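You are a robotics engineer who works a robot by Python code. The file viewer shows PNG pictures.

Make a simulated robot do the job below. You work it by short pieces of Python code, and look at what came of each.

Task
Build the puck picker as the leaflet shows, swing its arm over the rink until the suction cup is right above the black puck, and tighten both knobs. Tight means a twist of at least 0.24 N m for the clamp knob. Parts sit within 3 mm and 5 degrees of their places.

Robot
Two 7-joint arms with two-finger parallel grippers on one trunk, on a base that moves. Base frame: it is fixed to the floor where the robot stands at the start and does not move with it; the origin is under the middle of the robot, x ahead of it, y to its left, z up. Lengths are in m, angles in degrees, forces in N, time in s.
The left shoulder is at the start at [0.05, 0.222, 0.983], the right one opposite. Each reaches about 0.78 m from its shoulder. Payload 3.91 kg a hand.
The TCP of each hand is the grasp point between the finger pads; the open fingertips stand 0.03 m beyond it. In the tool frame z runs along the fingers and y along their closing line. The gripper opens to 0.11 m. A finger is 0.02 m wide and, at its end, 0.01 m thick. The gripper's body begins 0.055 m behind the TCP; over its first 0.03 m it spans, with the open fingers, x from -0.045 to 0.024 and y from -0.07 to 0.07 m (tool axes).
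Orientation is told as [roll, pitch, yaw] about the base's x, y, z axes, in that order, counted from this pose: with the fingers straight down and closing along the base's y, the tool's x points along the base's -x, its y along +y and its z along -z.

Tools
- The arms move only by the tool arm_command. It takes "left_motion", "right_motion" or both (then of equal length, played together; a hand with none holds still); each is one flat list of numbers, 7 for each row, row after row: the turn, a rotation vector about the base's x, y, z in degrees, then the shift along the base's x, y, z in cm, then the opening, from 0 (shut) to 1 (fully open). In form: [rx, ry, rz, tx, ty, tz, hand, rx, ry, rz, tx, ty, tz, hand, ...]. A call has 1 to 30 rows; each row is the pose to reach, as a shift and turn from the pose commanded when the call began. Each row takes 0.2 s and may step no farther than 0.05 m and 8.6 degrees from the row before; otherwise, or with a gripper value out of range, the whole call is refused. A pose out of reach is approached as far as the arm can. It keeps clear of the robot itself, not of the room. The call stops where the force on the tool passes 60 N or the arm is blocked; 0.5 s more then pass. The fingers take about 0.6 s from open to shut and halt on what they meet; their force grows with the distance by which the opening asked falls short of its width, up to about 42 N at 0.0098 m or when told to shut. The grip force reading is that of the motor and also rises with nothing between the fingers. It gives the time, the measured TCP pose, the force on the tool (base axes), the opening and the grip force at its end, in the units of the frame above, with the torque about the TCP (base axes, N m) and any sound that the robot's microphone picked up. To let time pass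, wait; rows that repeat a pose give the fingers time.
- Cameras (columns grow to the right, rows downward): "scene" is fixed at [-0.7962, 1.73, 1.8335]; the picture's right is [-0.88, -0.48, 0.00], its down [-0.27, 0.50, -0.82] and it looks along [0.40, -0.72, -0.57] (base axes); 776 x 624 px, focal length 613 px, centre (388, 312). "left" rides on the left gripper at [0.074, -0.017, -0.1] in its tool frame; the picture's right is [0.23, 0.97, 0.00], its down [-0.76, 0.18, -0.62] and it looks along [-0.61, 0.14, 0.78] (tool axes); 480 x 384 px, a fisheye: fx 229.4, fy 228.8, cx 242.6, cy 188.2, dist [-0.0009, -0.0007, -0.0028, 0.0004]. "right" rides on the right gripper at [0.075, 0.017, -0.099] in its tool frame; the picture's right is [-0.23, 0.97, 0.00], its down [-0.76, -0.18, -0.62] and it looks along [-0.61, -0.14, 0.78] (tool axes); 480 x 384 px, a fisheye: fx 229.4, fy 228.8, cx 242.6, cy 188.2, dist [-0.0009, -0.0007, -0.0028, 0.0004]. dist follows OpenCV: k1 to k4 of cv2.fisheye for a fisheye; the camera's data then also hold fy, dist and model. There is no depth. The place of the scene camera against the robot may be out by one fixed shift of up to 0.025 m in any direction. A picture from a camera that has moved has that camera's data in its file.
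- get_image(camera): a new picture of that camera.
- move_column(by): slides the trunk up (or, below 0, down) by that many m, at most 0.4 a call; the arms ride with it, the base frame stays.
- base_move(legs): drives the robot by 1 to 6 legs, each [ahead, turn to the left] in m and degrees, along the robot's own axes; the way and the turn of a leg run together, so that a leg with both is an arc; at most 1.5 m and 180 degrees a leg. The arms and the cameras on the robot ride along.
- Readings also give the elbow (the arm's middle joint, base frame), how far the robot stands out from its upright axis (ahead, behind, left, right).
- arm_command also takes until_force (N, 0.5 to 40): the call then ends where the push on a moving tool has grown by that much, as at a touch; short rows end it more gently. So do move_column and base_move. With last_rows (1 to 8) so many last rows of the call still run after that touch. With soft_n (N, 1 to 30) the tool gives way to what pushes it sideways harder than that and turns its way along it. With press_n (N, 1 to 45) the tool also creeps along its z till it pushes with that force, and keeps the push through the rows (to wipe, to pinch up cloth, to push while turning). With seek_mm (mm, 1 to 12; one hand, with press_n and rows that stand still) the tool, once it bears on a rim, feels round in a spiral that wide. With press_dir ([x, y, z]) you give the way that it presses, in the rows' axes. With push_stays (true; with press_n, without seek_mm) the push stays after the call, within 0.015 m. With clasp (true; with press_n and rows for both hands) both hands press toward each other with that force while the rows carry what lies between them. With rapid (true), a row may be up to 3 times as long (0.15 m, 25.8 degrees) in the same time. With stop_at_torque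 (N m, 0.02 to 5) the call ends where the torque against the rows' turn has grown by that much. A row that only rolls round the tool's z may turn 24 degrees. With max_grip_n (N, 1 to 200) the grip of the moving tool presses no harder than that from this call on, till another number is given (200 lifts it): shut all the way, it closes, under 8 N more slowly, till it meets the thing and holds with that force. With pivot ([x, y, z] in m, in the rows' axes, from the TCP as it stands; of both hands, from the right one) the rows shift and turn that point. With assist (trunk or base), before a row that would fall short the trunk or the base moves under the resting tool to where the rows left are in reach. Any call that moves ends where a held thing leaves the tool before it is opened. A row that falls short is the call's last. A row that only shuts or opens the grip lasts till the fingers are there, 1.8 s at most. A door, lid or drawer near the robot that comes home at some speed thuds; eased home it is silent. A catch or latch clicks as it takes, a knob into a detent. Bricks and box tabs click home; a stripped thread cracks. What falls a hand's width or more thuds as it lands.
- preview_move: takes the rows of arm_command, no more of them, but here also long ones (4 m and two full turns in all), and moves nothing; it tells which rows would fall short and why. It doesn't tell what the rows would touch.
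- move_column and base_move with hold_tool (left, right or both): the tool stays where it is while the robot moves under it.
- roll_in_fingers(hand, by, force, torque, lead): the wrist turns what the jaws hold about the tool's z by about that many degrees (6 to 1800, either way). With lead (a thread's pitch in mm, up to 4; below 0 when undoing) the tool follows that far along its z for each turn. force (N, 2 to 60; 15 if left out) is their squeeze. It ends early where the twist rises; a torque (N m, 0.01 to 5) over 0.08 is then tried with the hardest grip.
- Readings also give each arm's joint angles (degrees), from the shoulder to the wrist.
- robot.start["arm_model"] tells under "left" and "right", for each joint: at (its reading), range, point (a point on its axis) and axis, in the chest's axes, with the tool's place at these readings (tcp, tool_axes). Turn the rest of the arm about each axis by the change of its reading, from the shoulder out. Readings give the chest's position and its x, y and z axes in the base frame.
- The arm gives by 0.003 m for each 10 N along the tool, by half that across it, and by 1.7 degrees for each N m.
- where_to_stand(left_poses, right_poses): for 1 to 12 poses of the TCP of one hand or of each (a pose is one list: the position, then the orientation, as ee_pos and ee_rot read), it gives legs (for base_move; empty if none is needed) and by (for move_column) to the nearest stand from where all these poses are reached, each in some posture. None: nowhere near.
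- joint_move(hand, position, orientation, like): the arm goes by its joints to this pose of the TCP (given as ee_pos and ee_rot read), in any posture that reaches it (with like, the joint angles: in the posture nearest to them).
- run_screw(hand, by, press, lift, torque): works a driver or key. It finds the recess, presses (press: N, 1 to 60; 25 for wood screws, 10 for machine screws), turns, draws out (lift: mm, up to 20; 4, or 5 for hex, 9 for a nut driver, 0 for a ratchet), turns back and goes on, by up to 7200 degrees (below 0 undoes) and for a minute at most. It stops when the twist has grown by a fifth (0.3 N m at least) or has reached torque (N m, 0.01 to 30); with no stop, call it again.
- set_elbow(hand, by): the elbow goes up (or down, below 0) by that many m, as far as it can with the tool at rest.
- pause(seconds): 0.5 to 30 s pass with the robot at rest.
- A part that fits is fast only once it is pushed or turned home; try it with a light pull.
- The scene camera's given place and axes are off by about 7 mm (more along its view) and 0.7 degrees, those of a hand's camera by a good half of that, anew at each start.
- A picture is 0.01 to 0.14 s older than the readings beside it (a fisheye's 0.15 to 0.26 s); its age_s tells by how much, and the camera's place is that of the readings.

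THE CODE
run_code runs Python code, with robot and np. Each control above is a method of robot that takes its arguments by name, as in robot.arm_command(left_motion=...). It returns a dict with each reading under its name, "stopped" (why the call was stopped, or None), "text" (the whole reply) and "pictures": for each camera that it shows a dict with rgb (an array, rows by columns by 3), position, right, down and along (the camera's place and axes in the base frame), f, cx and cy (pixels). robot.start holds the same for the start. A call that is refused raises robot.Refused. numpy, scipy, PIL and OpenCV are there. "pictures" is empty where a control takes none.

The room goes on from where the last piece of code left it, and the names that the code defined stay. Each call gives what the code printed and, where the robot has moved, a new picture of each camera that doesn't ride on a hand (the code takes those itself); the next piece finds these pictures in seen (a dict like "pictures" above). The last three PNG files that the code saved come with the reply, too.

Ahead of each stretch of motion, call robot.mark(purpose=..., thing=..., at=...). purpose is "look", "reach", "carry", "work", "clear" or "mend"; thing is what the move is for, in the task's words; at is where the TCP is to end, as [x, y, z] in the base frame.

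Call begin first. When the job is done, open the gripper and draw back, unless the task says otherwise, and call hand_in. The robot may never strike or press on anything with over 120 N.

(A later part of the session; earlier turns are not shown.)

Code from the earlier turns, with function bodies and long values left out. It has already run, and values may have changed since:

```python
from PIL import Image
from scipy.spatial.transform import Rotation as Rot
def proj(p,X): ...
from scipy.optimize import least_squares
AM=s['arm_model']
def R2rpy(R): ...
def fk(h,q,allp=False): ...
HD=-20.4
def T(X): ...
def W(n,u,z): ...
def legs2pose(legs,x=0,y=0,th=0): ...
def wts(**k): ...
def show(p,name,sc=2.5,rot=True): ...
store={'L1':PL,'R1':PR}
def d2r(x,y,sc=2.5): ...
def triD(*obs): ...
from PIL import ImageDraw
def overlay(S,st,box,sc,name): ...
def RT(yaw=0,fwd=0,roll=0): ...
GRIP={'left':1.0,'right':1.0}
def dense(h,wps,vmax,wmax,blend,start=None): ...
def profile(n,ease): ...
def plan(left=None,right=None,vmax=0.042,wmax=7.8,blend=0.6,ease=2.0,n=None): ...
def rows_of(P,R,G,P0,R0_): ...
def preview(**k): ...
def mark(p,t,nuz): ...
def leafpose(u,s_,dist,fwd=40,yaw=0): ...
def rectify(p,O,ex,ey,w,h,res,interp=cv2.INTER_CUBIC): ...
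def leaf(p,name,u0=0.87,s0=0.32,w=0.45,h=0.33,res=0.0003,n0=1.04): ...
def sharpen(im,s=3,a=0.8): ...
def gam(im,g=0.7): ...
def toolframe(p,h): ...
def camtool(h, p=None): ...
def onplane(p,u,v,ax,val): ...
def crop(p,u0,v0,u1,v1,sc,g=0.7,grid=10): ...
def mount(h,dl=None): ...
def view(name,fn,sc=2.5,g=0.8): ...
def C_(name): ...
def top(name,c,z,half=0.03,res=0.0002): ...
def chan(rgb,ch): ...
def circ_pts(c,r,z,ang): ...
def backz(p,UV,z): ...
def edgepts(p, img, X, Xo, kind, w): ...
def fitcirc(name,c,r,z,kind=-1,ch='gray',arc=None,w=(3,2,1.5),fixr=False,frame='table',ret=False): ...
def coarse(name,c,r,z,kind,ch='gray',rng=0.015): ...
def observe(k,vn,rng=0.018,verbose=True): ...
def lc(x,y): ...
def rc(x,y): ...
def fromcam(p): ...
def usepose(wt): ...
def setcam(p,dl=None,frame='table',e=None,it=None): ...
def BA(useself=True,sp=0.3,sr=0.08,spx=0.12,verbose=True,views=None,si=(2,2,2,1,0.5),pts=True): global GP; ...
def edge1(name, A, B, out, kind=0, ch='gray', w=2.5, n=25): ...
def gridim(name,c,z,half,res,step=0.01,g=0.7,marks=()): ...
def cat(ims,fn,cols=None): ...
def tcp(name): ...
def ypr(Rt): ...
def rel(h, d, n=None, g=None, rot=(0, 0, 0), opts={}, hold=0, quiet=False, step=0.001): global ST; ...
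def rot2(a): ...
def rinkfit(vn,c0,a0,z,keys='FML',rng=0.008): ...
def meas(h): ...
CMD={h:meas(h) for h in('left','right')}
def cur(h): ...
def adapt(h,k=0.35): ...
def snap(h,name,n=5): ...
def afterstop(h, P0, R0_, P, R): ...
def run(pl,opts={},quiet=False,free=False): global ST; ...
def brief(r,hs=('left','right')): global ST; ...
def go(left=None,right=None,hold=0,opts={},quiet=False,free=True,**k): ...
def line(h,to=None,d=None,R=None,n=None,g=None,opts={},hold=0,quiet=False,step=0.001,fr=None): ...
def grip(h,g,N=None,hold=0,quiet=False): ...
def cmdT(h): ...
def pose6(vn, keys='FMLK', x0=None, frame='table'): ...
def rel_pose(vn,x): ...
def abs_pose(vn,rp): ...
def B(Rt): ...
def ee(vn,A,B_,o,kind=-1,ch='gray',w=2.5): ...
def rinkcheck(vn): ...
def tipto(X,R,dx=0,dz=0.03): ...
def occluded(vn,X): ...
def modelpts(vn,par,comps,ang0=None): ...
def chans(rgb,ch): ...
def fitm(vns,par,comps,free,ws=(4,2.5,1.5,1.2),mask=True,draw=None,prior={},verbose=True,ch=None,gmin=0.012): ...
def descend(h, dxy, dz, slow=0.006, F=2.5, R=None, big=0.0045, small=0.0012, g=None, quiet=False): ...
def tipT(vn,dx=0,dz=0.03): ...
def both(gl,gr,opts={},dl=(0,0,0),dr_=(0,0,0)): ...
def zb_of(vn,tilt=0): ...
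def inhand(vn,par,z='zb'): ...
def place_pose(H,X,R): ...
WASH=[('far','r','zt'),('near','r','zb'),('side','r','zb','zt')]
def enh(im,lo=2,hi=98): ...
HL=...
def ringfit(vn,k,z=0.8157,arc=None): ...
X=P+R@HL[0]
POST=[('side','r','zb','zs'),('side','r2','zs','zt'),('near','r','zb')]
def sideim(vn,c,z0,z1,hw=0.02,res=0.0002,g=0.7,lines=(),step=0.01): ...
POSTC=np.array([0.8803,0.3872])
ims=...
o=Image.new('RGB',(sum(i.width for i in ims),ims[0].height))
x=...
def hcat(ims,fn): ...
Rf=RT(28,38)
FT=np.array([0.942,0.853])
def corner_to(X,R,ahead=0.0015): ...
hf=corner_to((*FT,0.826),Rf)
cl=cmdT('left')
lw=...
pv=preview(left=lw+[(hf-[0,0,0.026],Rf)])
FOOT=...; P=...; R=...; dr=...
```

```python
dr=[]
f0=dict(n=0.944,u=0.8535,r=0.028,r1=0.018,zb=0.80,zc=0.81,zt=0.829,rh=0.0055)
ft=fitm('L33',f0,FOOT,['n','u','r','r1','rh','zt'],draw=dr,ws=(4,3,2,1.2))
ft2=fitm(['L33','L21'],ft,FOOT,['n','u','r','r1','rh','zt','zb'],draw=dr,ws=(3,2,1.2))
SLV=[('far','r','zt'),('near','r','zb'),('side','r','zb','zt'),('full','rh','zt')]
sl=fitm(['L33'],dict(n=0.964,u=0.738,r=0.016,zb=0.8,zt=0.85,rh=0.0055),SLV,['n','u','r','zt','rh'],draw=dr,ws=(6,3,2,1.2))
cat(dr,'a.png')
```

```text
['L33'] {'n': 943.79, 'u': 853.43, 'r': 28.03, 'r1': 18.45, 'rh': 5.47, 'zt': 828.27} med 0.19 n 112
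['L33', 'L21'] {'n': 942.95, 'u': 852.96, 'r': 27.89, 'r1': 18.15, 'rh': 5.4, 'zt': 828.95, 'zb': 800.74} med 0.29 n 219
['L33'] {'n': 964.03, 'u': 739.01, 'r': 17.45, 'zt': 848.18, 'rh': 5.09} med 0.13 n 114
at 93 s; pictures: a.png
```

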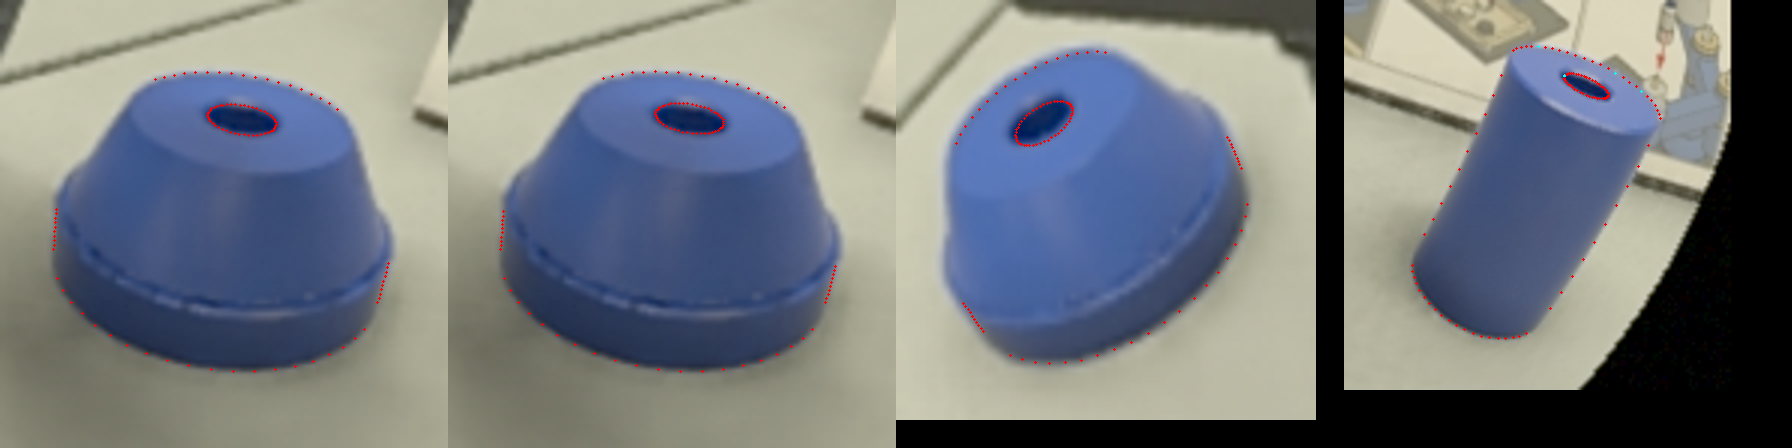

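```python
r=descend('left',(0.0024,-0.0014),0.029,slow=0.007)
r=grip('left',0,22)
snap('left','L34');z0=zb_of('L34');dr=[]
FP=dict(r=0.028,r1=0.0182,rh=0.0055)
ft=fitm('L34',dict(FP,n=0.9435,u=0.853,zb=z0,zc=z0+0.01,zt=z0+0.0283),FOOT,['n','u','r','zt','zb','rh'],draw=dr,ws=(3,2,1.2),prior={'r':(0.028,0.0002),'zb':(z0,0.0005)});HL=inhand('L34',ft)
mark('reach','a brass washer',(0.843,-0.004,0.84))
snap('right','R34');w4=fitm('R34',dict(n=0.843,u=-0.0035,r=0.016,zt=0.8155,zb=0.8125),WASH,['n','u','r'],ch='yel',ws=(3,2,1.5));t=tipT('R34');print(t)
r=descend('right',(w4['n']-t[0],w4['u']-t[1]),0.0225,slow=0.002)
snap('right','R35');print(tipT('R35'));w4=fitm('R35',w4,WASH,['n','u','r'],ch='yel',ws=(3,2,1.5),draw=dr)
cat(dr,'a.png');view('R35','right.png')
```

```text
t 95.2 stopped: stopped in row 10 (left hand): the force on the tool changed by as much as was asked; the commanded pose now lies on the row's line, as far along as t
left nuz [934.  846.2 829.8] rot [  0.  -38.   27.7] cmd [933.4 846.6 829.8] [  0.  -38.   27.9] F [-0.1 -0.  -0.3] M [-0.04 -0.03 -0.02] gap 0.0768 0.0 q [  91   82 -114  105 -135   50 -107]
t 96.3 stopped: None
left nuz [934.7 845.  830.1] rot [ -0.1 -37.9  28.1] cmd [933.4 846.6 829.8] [  0.  -38.   27.9] F [-0.5  0.1  0.3] M [0.01 0.   0.  ] gap 0.0573 20.2 q [  91   82 -114  105 -136   51 -106]
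 > left_mean force [0.25, 0.05, 0.15]
 > right_mean force [0.0, 0.08, -0.25]
['L34'] {'n': 942.86, 'u': 851.09, 'r': 28.05, 'zt': 831.18, 'zb': 802.77, 'rh': 5.14} med 0.2 n 94
in hand [ 8.2  -0.2  28.94] axis [-0.6147 -0.0014 -0.7888]
['R34'] {'n': 842.88, 'u': -4.6, 'r': 15.95} med 0.21 n 68
[ 0.8431 -0.0033  0.8327]
t 98.0 stopped: None
right nuz [842.1  -3.6 839.8] rot [ 0.  -0.1 -0.1] cmd [840.6  -4.5 841.2] [-0.  -0.1 -0. ] F [0.3 0.5 0.1] M [-0.01  0.02 -0.01] gap 0.0466 0.1 q [ 106   77 -121  111  -92   74 -147]
[ 0.8427 -0.0045  0.8105]
['R35'] {'n': 841.52, 'u': -4.46, 'r': 16.07} med 0.33 n 66
at 98 s; pictures: scene, a.png, right.png
```

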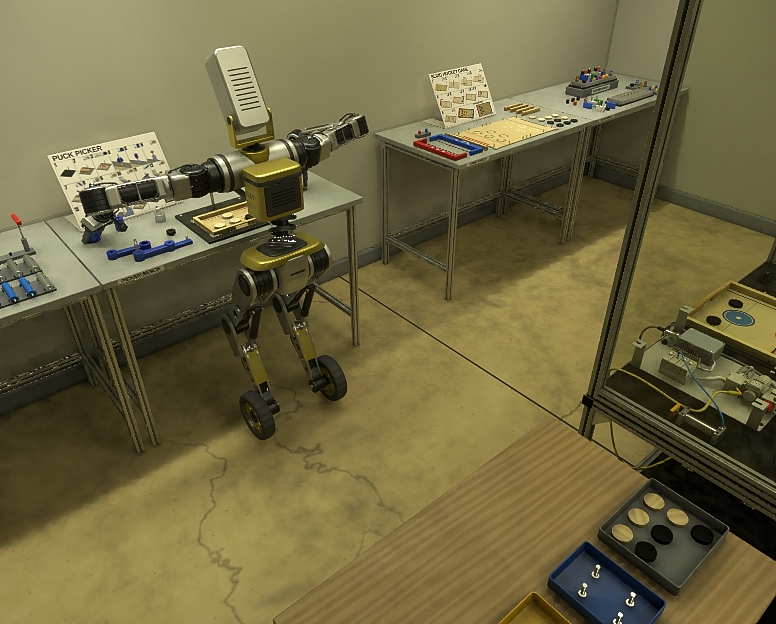

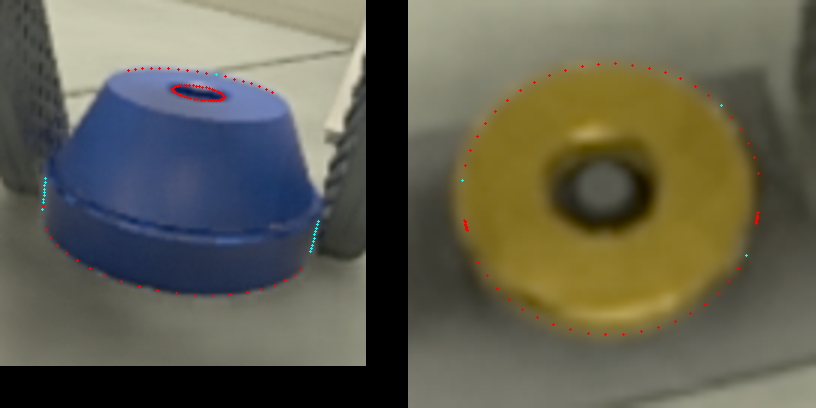

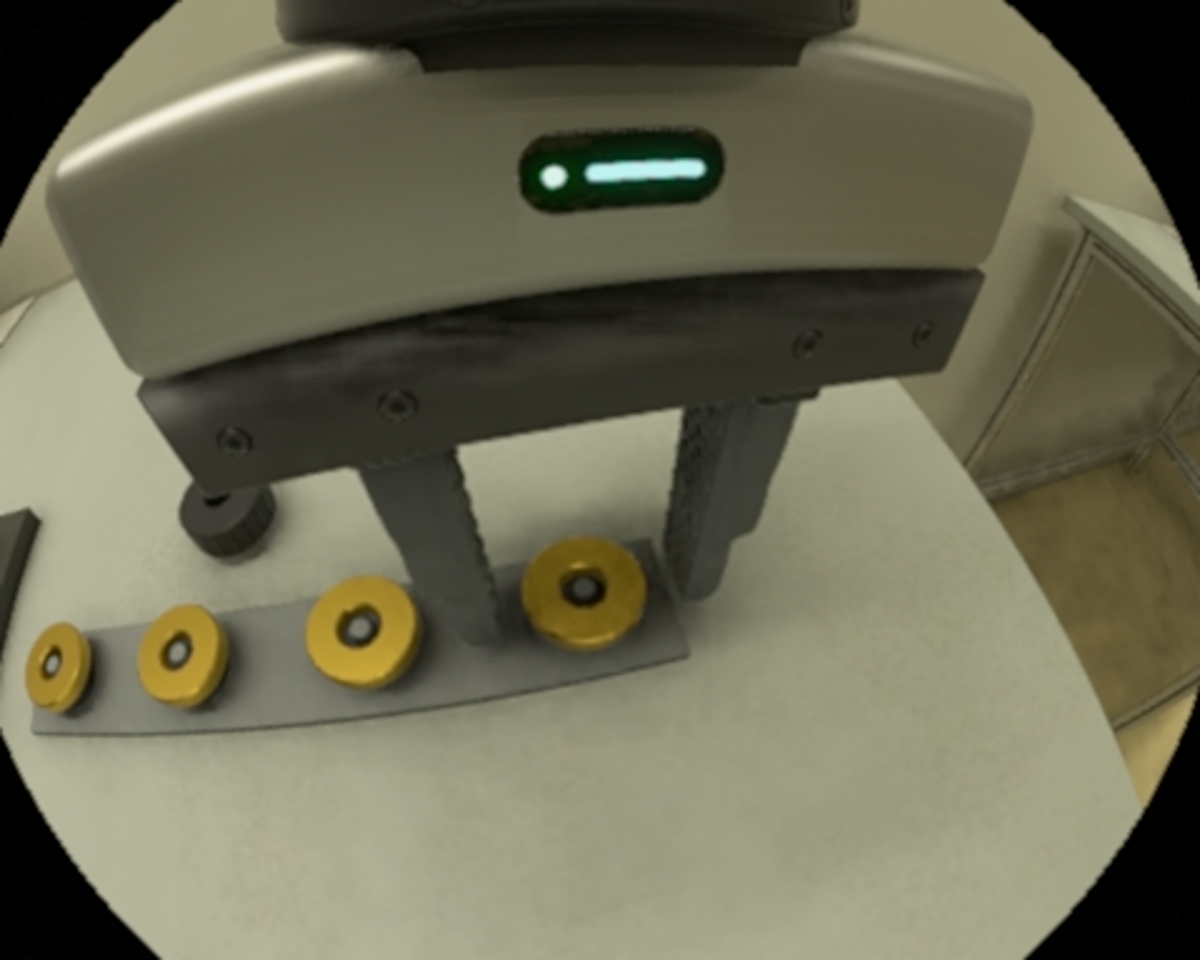

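```python
r=grip('right',0,15)
snap('right','R36',8);print(z0)
hcat([crop(store['L34'],170,70,310,210,6,0.55).rotate(180),crop(store['R36'],195,95,295,195,8,0.55).rotate(180)],'a.png')
```

```text
t 99.8 stopped: None
right nuz [842.1  -3.6 839.8] rot [ 0.  -0.1 -0.1] cmd [840.6  -4.5 841.2] [-0.  -0.1 -0. ] F [-0.6 -0.1 -0.3] M [-0.01 -0.    0.05] gap 0.0313 12.3 q [ 106   77 -121  111  -92   74 -147]
 > left_mean force [-0.26, -0.09, 0.11]
 > right_mean force [0.07, 0.13, 0.01]
0.8012840562089028
at 100 s; pictures: scene, a.png
```

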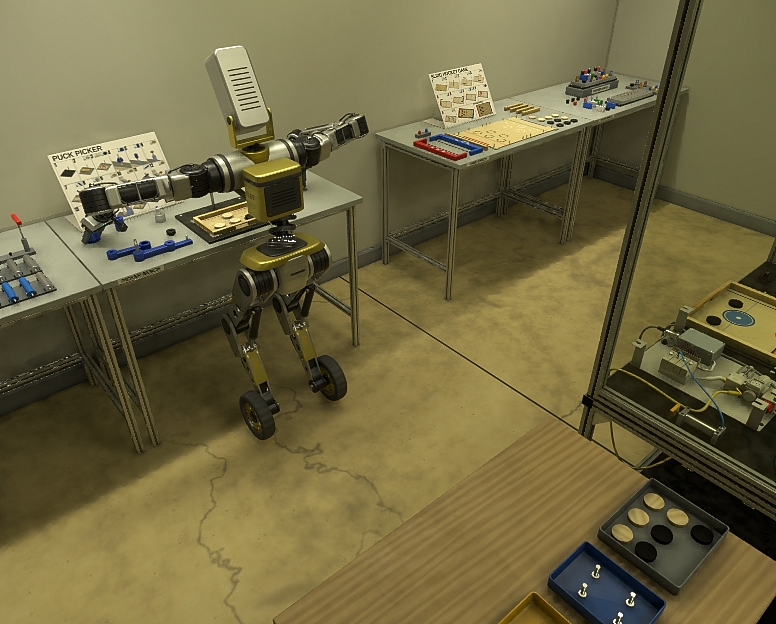

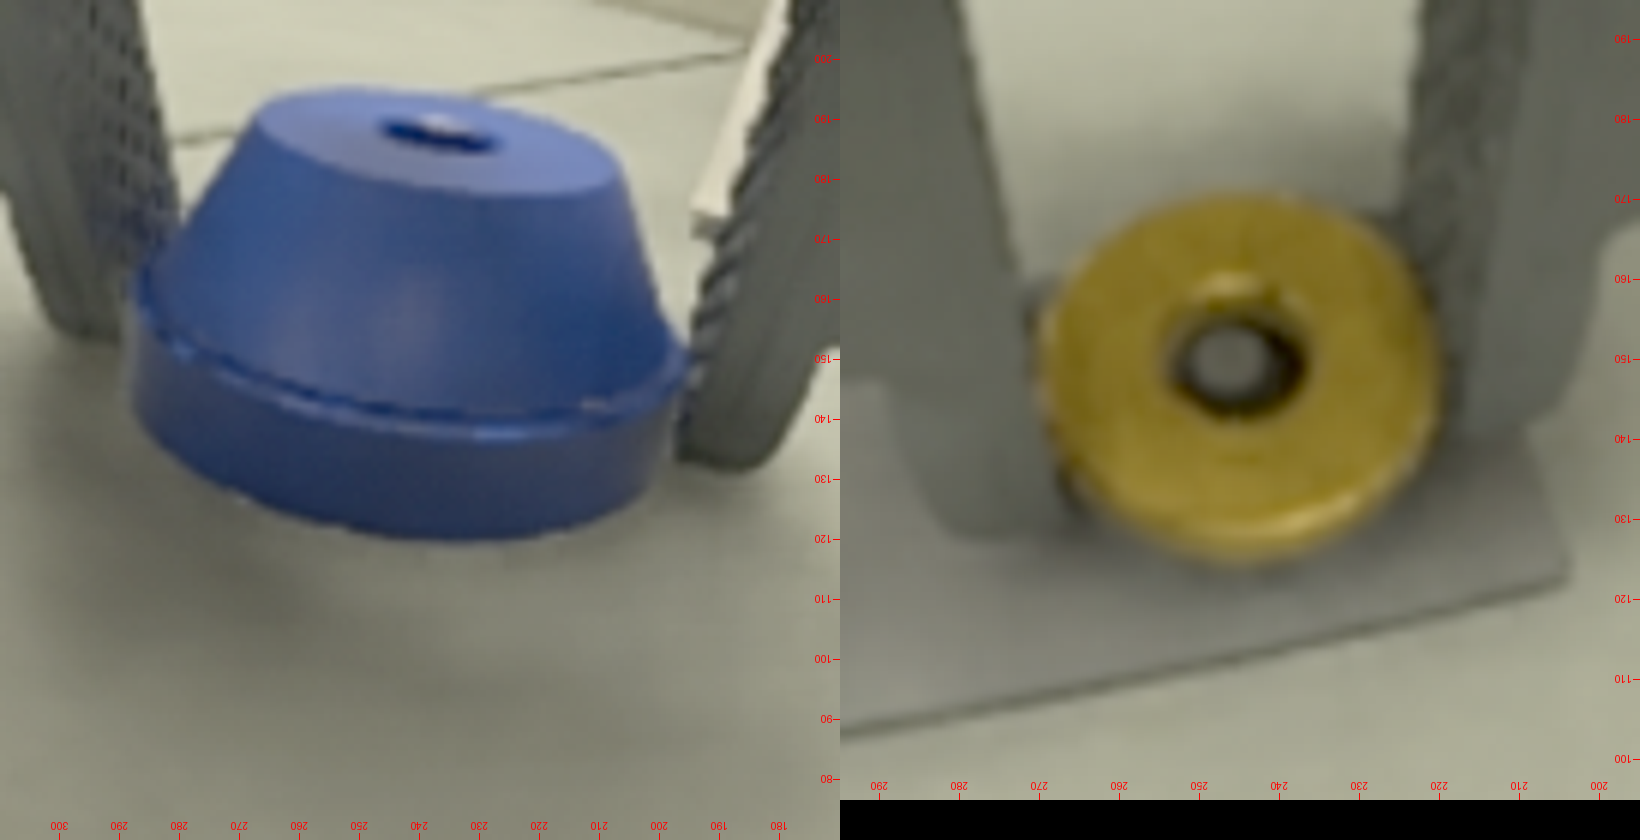

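```python
def fakeview(h,Pn,R,gap,name='tmp'):
    p=dict(store['R36' if h=='right' else 'L34']);p.pop('e',None);p['P']=W(*Pn);p['R']=R;p['gap']=gap;store[name]=p;return name
def vis(vn,X):
    U=proj(C_(vn),X);return (~occluded(vn,X))&(U[:,0]>8)&(U[:,0]<472)&(U[:,1]>5)&(U[:,1]<379)&(np.hypot(U[:,0]-242,U[:,1]-188)<235)
def ik(h,Pn,R,q0=None):
    C=np.array(ST['chest position']);CA=np.array(ST['chest axes']).T;P=CA.T@(W(*Pn)-C);R=CA.T@R
    q0=np.array(ST[h+'_joint angles'] if q0 is None else q0,float);rg=np.array(AM[h]['range'])
    def f(q):
        p,r_,pts=fk(h,q,True);return np.r_[(p-P)*1000,np.degrees(Rot.from_matrix(r_@R.T).as_rotvec())*3,(q[2]-q0[2])*0.05]
    so=least_squares(f,np.clip(q0,rg[:,0]+1,rg[:,1]-1),bounds=(rg[:,0],rg[:,1]));return so.x.round(0),np.linalg.norm(so.fun[:6]).round(1)
G=np.array([[POSTC[0]+a,POSTC[1],z] for a in(-0.028,0,0.028) for z in(0.90,0.93,0.945,0.96,0.98)])
for Pn,yaw,tl in [((0.86,0.22,1.0),45,35),((0.86,0.22,1.02),45,35),((0.84,0.22,1.02),55,35),((0.84,0.22,1.02),55,45),((0.86,0.22,0.98),50,50),((0.84,0.22,0.98),50,50),((0.86,0.23,1.0),30,30),((0.86,0.24,1.04),20,20),((0.88,0.24,1.06),0,0),((0.85,0.22,0.99),45,45)]:
    R=RT(yaw,tl);vn=fakeview('right',Pn,R,0.031);c=C_(vn)['position'];d=np.r_[POSTC,0.95]-c
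    print(Pn,yaw,tl,'vis',vis(vn,G).reshape(3,5).astype(int).tolist(),'az',np.degrees(np.arctan2(d[1],d[0])).round(),'dist',np.linalg.norm(d).round(3),proj(C_(vn),[*POSTC,0.95])[0].round(),ik('right',Pn,R))
```

```text
(0.86, 0.22, 1.0) 45 35 vis [[1, 1, 1, 1, 1], [1, 1, 1, 1, 1], [1, 1, 1, 1, 1]] az 65.0 dist 0.283 [344. 155.] (array([ 131.,   62., -121.,  133.,  -87.,   50., -155.]), np.float64(0.0))
(0.86, 0.22, 1.02) 45 35 vis [[1, 1, 1, 1, 1], [1, 1, 1, 1, 1], [1, 1, 1, 1, 1]] az 65.0 dist 0.29 [339. 140.] (array([ 135.,   62., -121.,  131.,  -82.,   51., -157.]), np.float64(0.0))
(0.84, 0.22, 1.02) 55 35 vis [[1, 1, 1, 1, 1], [1, 0, 0, 0, 0], [0, 0, 0, 0, 0]] az 65.0 dist 0.305 [306. 155.] (array([ 135.,   65., -121.,  132.,  -75.,   51., -172.]), np.float64(0.0))
(0.84, 0.22, 1.02) 55 45 vis [[1, 1, 1, 1, 1], [1, 1, 1, 0, 0], [1, 0, 0, 0, 0]] az 65.0 dist 0.304 [302. 132.] (array([ 121.,   74., -109.,  136.,  -82.,   47., -172.]), np.float64(0.5))
(0.86, 0.22, 0.98) 50 50 vis [[1, 1, 1, 1, 1], [1, 1, 1, 1, 1], [1, 1, 1, 1, 0]] az 66.0 dist 0.282 [332. 143.] (array([ 120.,   74., -121.,  137., -100.,   34., -161.]), np.float64(0.0))
(0.84, 0.22, 0.98) 50 50 vis [[1, 1, 1, 1, 1], [1, 1, 1, 1, 1], [1, 0, 0, 0, 0]] az 63.0 dist 0.29 [318. 147.] (array([ 121.,   77., -121.,  141., -102.,   36., -159.]), np.float64(0.0))
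(0.86, 0.23, 1.0) 30 30 vis [[1, 1, 1, 1, 1], [1, 1, 1, 1, 1], [1, 1, 1, 1, 1]] az 58.0 dist 0.261 [371. 147.] (array([ 133.,   53., -121.,  133.,  -91.,   56., -130.]), np.float64(0.0))
(0.86, 0.24, 1.04) 20 20 vis [[1, 1, 1, 1, 1], [1, 1, 1, 1, 1], [1, 1, 1, 1, 1]] az 54.0 dist 0.265 [369. 120.] (array([ 141.,   42., -121.,  123.,  -72.,   64., -128.]), np.float64(0.0))
(0.88, 0.24, 1.06) 0 0 vis [[1, 1, 1, 1, 1], [1, 1, 1, 1, 1], [1, 1, 1, 1, 1]] az 62.0 dist 0.263 [381.  89.] (array([ 137.,   31., -121.,  101.,  -52.,   81., -124.]), np.float64(0.0))
(0.85, 0.22, 0.99) 45 45 vis [[1, 1, 1, 1, 1], [1, 1, 1, 1, 1], [1, 1, 1, 1, 1]] az 62.0 dist 0.284 [336. 145.] (array([ 126.,   71., -121.,  139., -101.,   42., -150.]), np.float64(0.0))
at 100 s; pictures: none, as the robot has not moved
```

```python
def upright(H,yaw):
    # hand orientation (base frame) that makes the held part's axis vertical
    ax=H[1];fwd=np.degrees(np.arctan2(-ax[0],-ax[2]));R=RT(yaw,fwd);a=R@ax
    v=np.cross(a,[0,0,1]);return Rot.from_rotvec(v).as_matrix()@R
RL=upright(HL,0);hl=place_pose(HL,(*POSTC,0.955),RL);cl=cmdT('left');cr=cmdT('right');print(hl,R2rpy(RL)-[0,0,HD])
lw=[(cl+[0,0,0.08],None),((0.90,0.70,0.99),RT(18,38)),(hl+[0,0.04,0.018],RL),(hl+[0,0,0.01],RL),(hl,RL)]
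rw=[(cr+[0,0,0.04],None),((0.85,0.08,0.94),RT(15,10)),((0.87,0.21,0.98),RT(40,30))]
pv=preview(left=lw,right=rw,vmax=0.036)
if 'every row' in pv['text']:
    mark('carry','the blue foot',hl-[0,0,0.143])
    r=go(left=lw,right=rw,vmax=0.036,blend=0.5,ease=2.5)
    snap('left','L37');snap('right','R37');view('L37','left.png');view('R37','right.png')
    P,R=tcp('L37');print(P+R@HL[0],R@HL[1])
    hcat([sideim('L37',POSTC,0.86,1.0,0.04,0.00015,lines=(-0.005,0.005,-0.028,0.028)),sideim('R37',POSTC,0.86,1.0,0.04,0.00015,lines=(-0.005,0.005,-0.028,0.028))],'a.png')
```

```text
[0.869  0.3874 0.9829] [ -0.103  -37.9287   0.0633]
preview 18 rows: every row is in reach
t 103.9 stopped: None
left nuz [869.  385.7 983.3] rot [  0.1 -37.9   0.1] cmd [869.  386.8 983. ] [ -0.  -37.9   0.1] F [ 0.   0.8 -1.3] M [0.05 0.03 0.  ] gap 0.0573 19.6 q [ 106   18  -95  123 -114   91  -75]
right nuz [871.  211.5 978.3] rot [ -0.1 -30.   40.1] cmd [870.4 210.5 979.4] [ -0. -30.  40.] F [ 0.1 -0.5 -0.3] M [ 0.    0.02 -0.02] gap 0.0313 12.3 q [ 116   62 -107  130  -92   60 -150]
[0.8803 0.386  0.9547] [ 0.0018 -0.0013  1.    ]
at 104 s; pictures: scene, left.png, right.png, a.png
```

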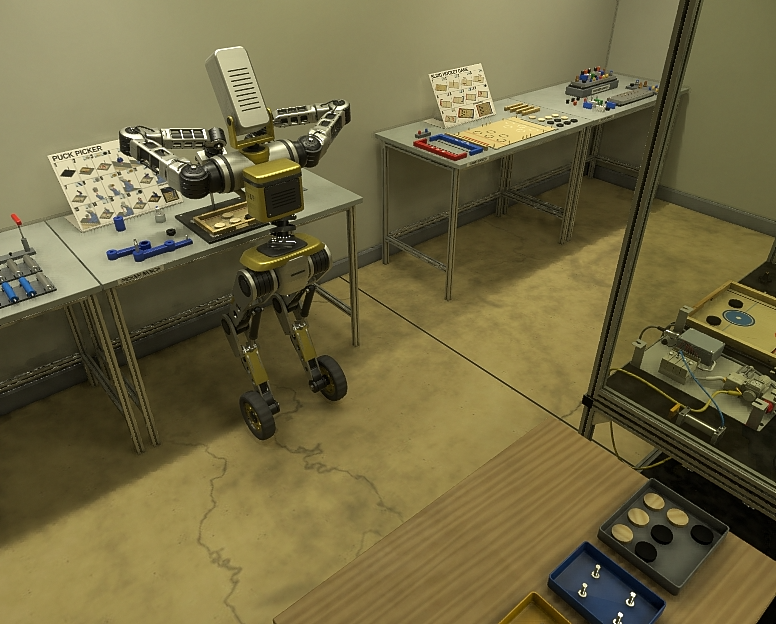

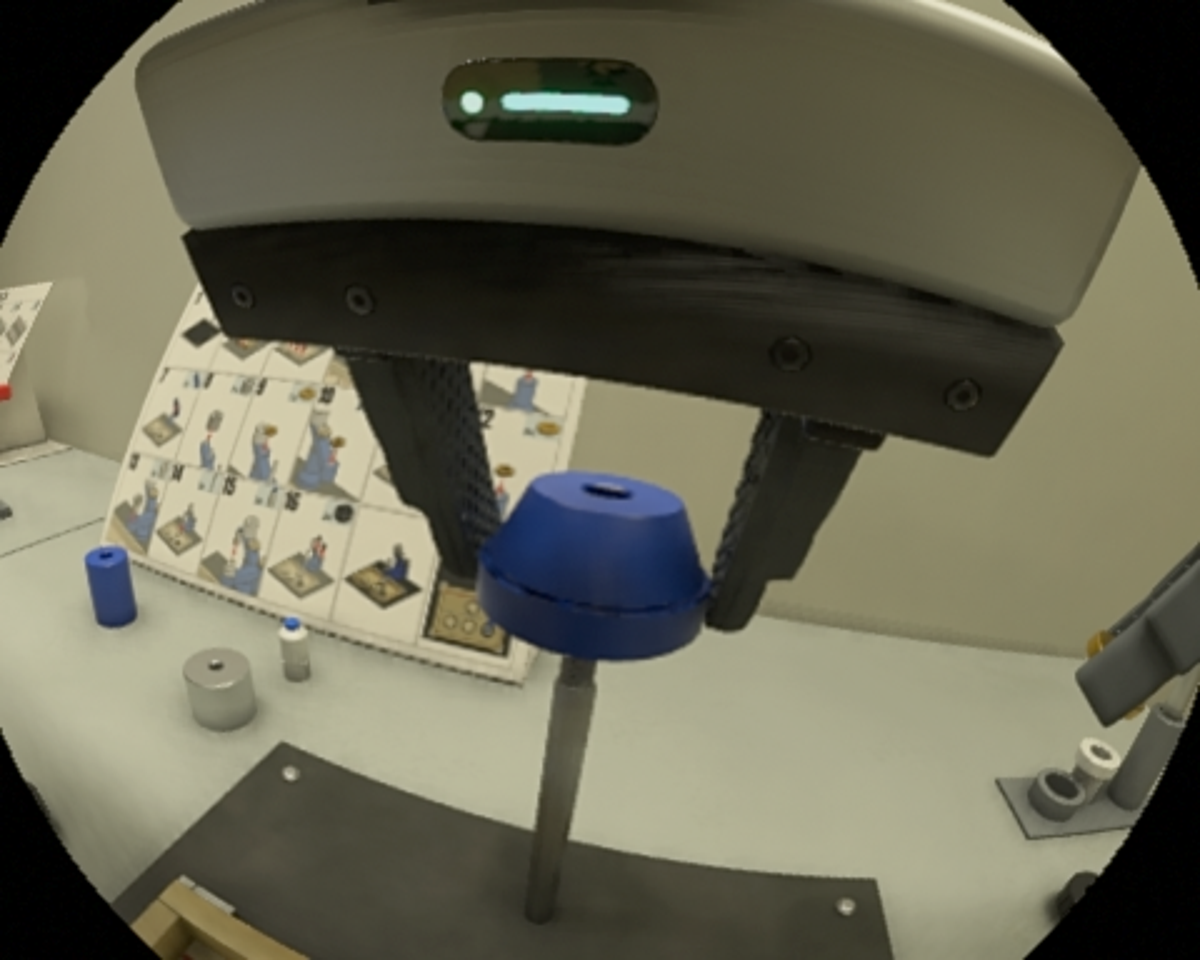

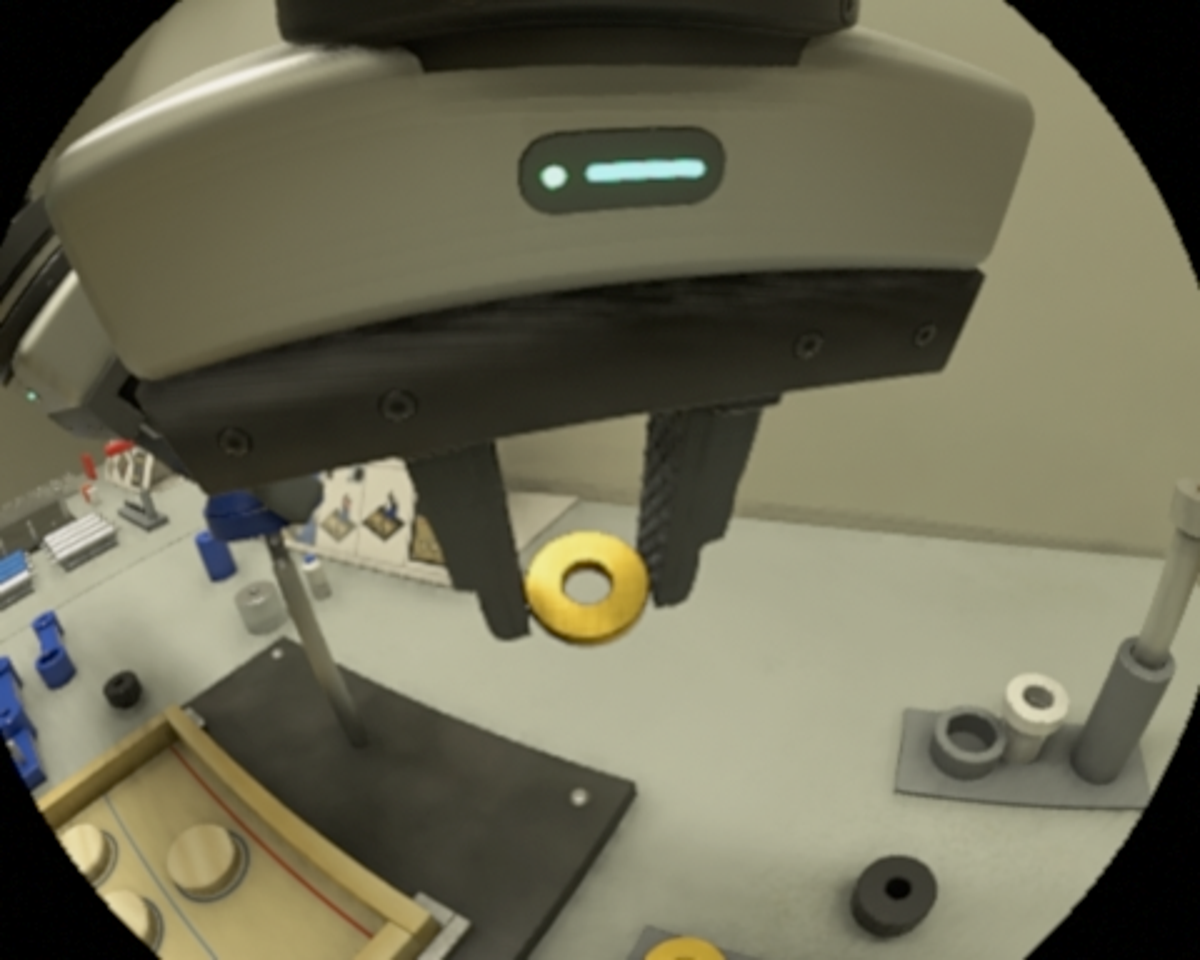

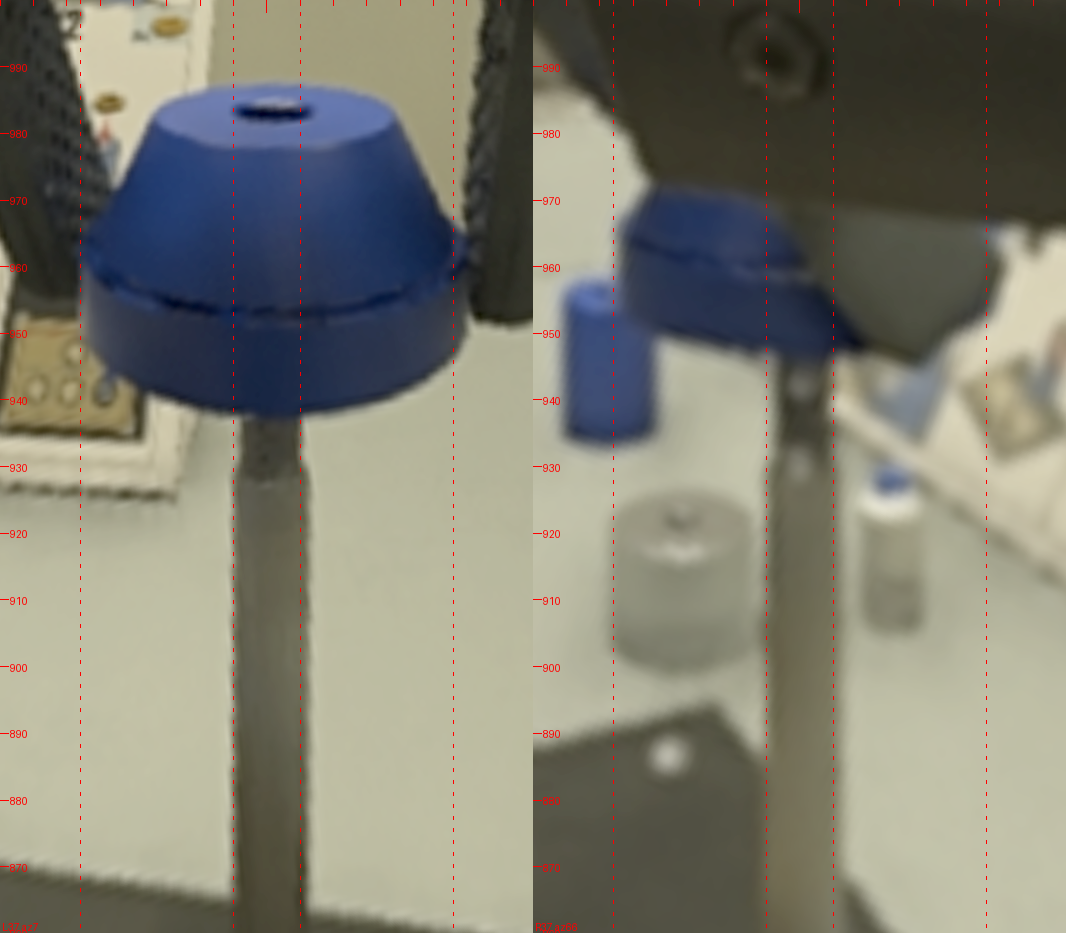

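```python
r=descend('left',(0,0.0005),0.034,slow=0.028,small=0.002,F=4)
snap('left','L38');snap('right','R38')
hcat([sideim('L38',POSTC,0.84,0.98,0.04,0.00015,lines=(-0.005,0.005,-0.028,0.028)),sideim('R38',POSTC,0.84,0.98,0.04,0.00015,lines=(-0.005,0.005,-0.028,0.028))],'a.png')
```

```text
t 107.3 stopped: stopped in row 14 (left hand): the force on the tool changed by as much as was asked; the commanded pose now lies on the row's line, as far along as t
left nuz [869.  387.5 958.7] rot [ -0.2 -37.8  -0.1] cmd [869.  387.3 958.7] [ -0.  -37.9   0.1] F [-0.8 -1.8 -0.1] M [-0.04  0.07 -0.03] gap 0.0573 19.4 q [ 104   18  -98  124 -118   90  -73]
at 107 s; pictures: scene, a.png
```

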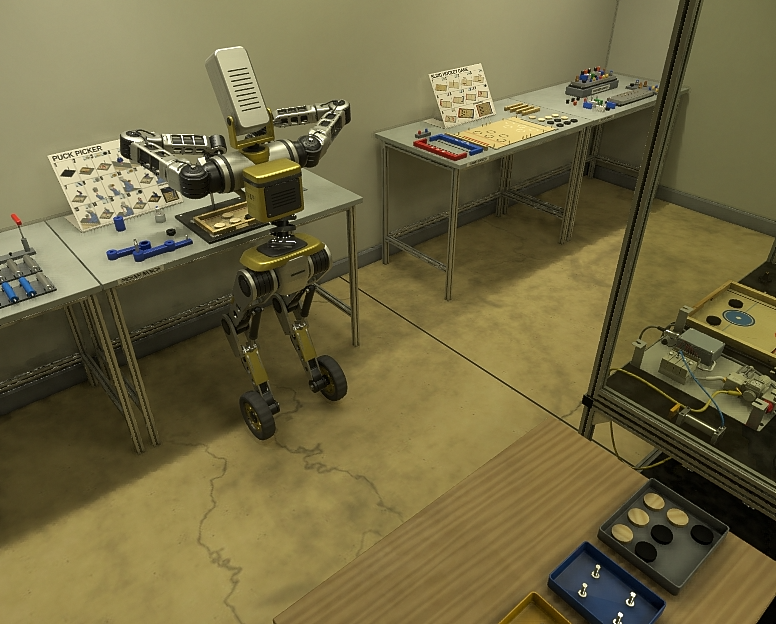

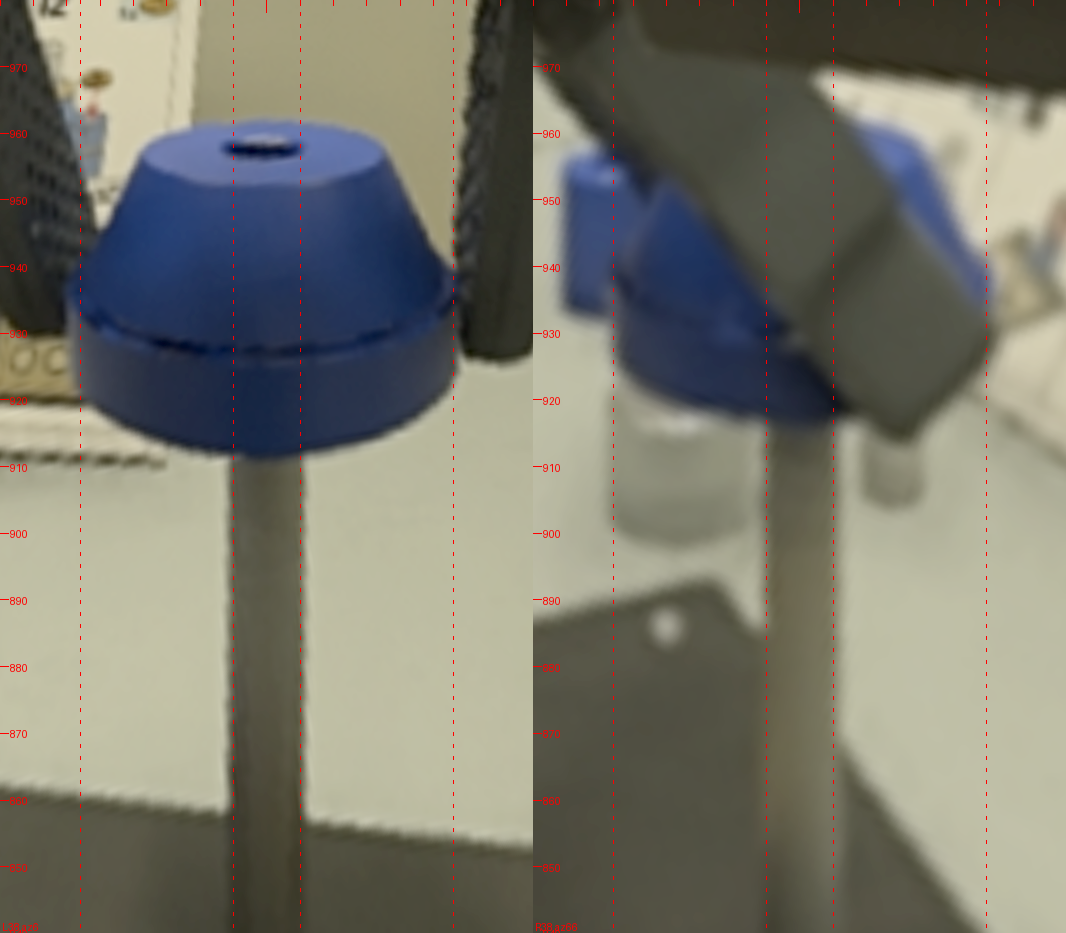

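```python
c0=cmdT('left')
ds=np.array([[-0.00015,-0.0004,-0.0003],[-0.0003,-0.0008,-0.0007],[-0.0003,-0.0008,-0.0015],[-0.0003,-0.0008,-0.003],[-0.0003,-0.0008,-0.005],[-0.0003,-0.0008,-0.008],[-0.0003,-0.0008,-0.012]])
def steps(h,ds,opts={},g=None,quiet=False):
    c0=cmdT(h);P=np.array([W(*(c0+d)) for d in ds]);return run({h:(P,np.array([CMD[h][1]]*len(P)),np.full(len(P),GRIP[h] if g is None else g))},opts,quiet)
r=steps('left',ds,dict(until_force=7))
```

```text
t 109.2 stopped: None
left nuz [869.1 385.7 944.5] rot [  0.2 -37.9  -0.1] cmd [868.7 386.5 946.7] [ -0.  -37.9   0.1] F [-0.5  0.6 -1.8] M [0.   0.05 0.02] gap 0.0573 19.5 q [ 102   18 -100  123 -120   90  -72]
at 109 s; pictures: scene
```

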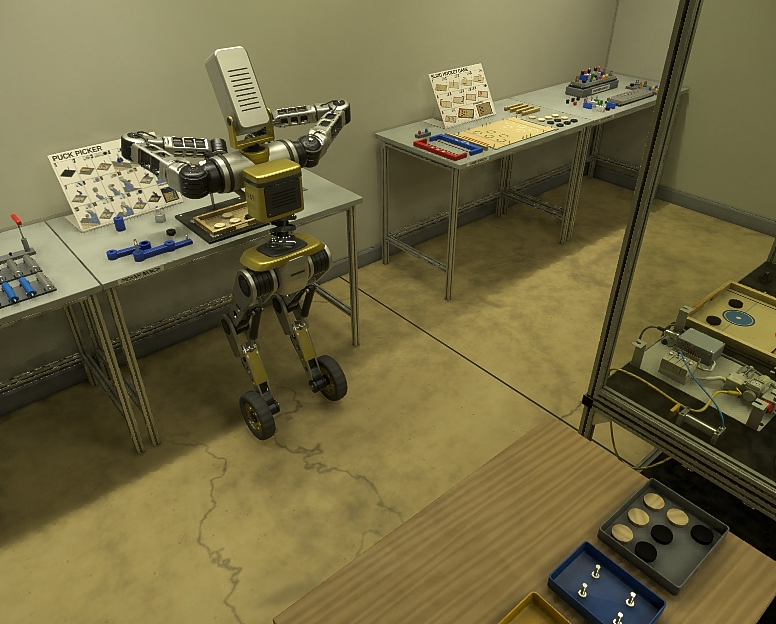

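```python
r=descend('left',(0,0.0002),0.110,slow=0.009,F=6,big=0.005,small=0.0015)
snap('left','L39');snap('right','R39');P,R=tcp('L39');print(P+R@HL[0]);view('R39','right.png')
```

```text
t 112.2 stopped: stopped in row 13 (left hand): the force on the tool changed by as much as was asked; the commanded pose now lies on the row's line, as far along as t
left nuz [869.  386.7 893.5] rot [  0.  -37.8   0. ] cmd [868.7 386.7 893.5] [ -0.  -37.9   0.1] F [-1.8 -1.5 -0.5] M [ 0.01  0.03 -0.01] gap 0.0573 19.5 q [  97   16 -106  123 -128   87  -68]
[0.8796 0.3874 0.8654]
at 112 s; pictures: scene, right.png
```

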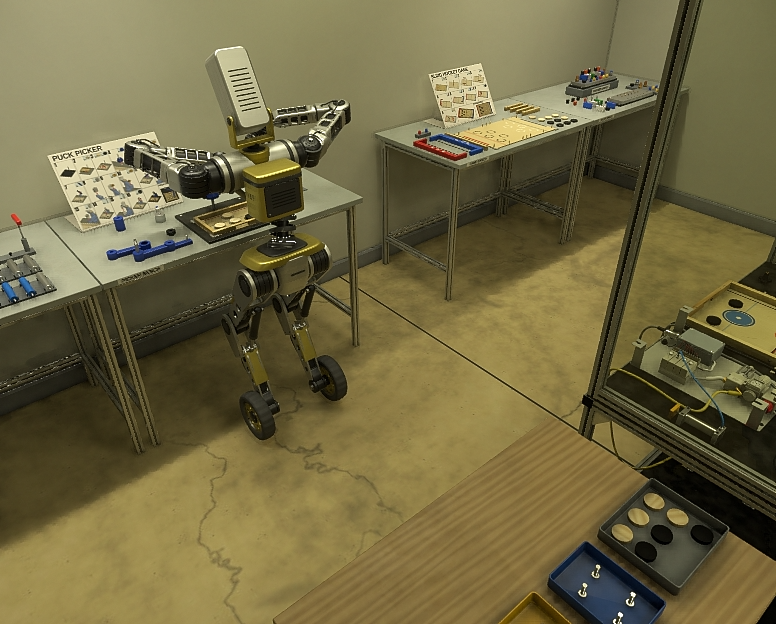

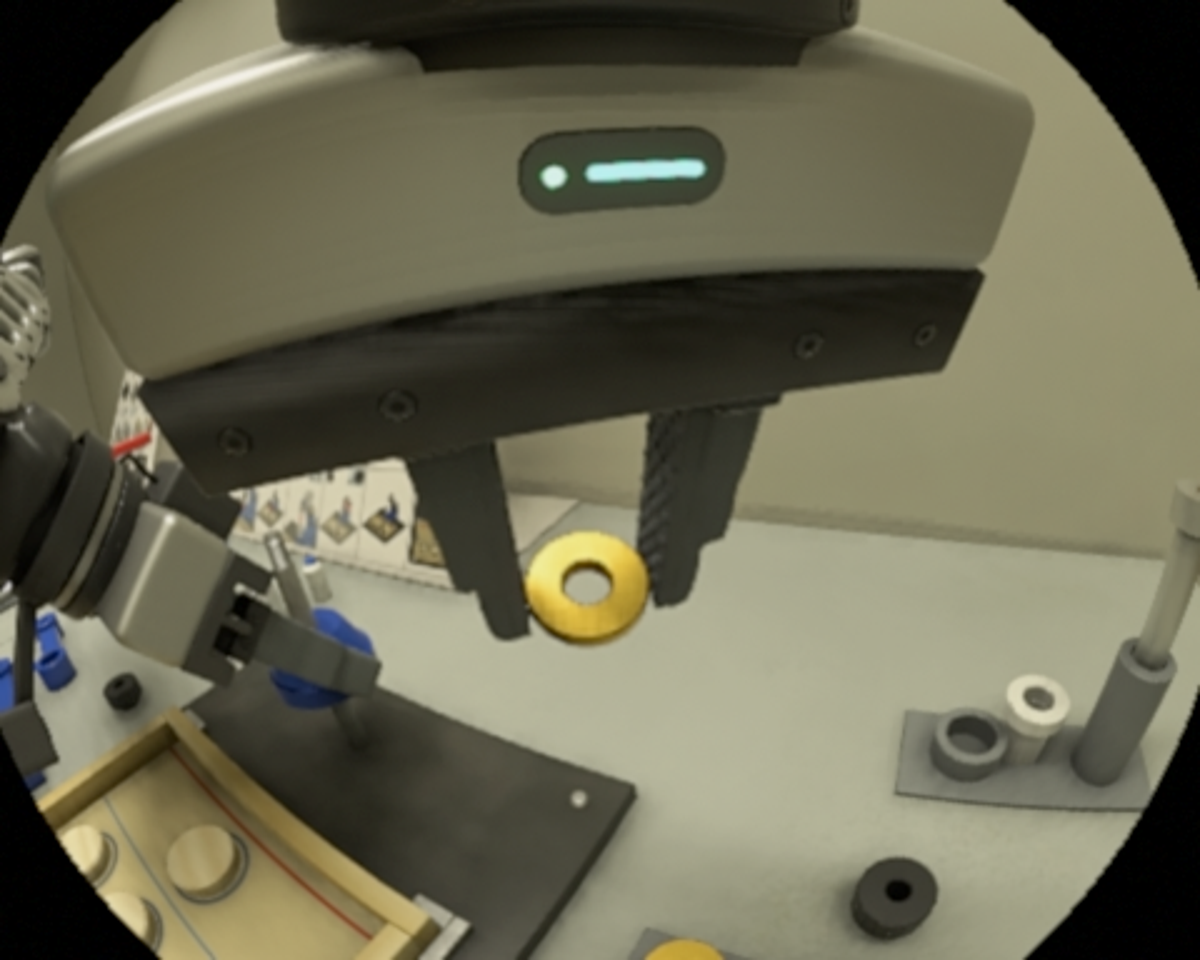

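```python
r=descend('left',(-0.0003,-0.0003),0.057,slow=0.009,F=9,big=0.005,small=0.0015)
snap('left','L39');snap('right','R39');P,R=tcp('L39');print(P+R@HL[0]);view('R39','right.png')
```

```text
t 116.0 stopped: stopped in row 16 (left hand): the force on the tool changed by as much as was asked; the commanded pose now lies on the row's line, as far along as t
left nuz [867.8 385.6 842.2] rot [  0.2 -38.    0. ] cmd [868.4 386.4 842.2] [ -0.  -37.9   0.1] F [-0.4 -0.  -0.5] M [ 0.03 -0.03 -0.02] gap 0.0573 19.2 q [  91   15 -112  120 -137   85  -65]
[0.8809 0.386  0.8133]
at 116 s; pictures: scene, right.png
```

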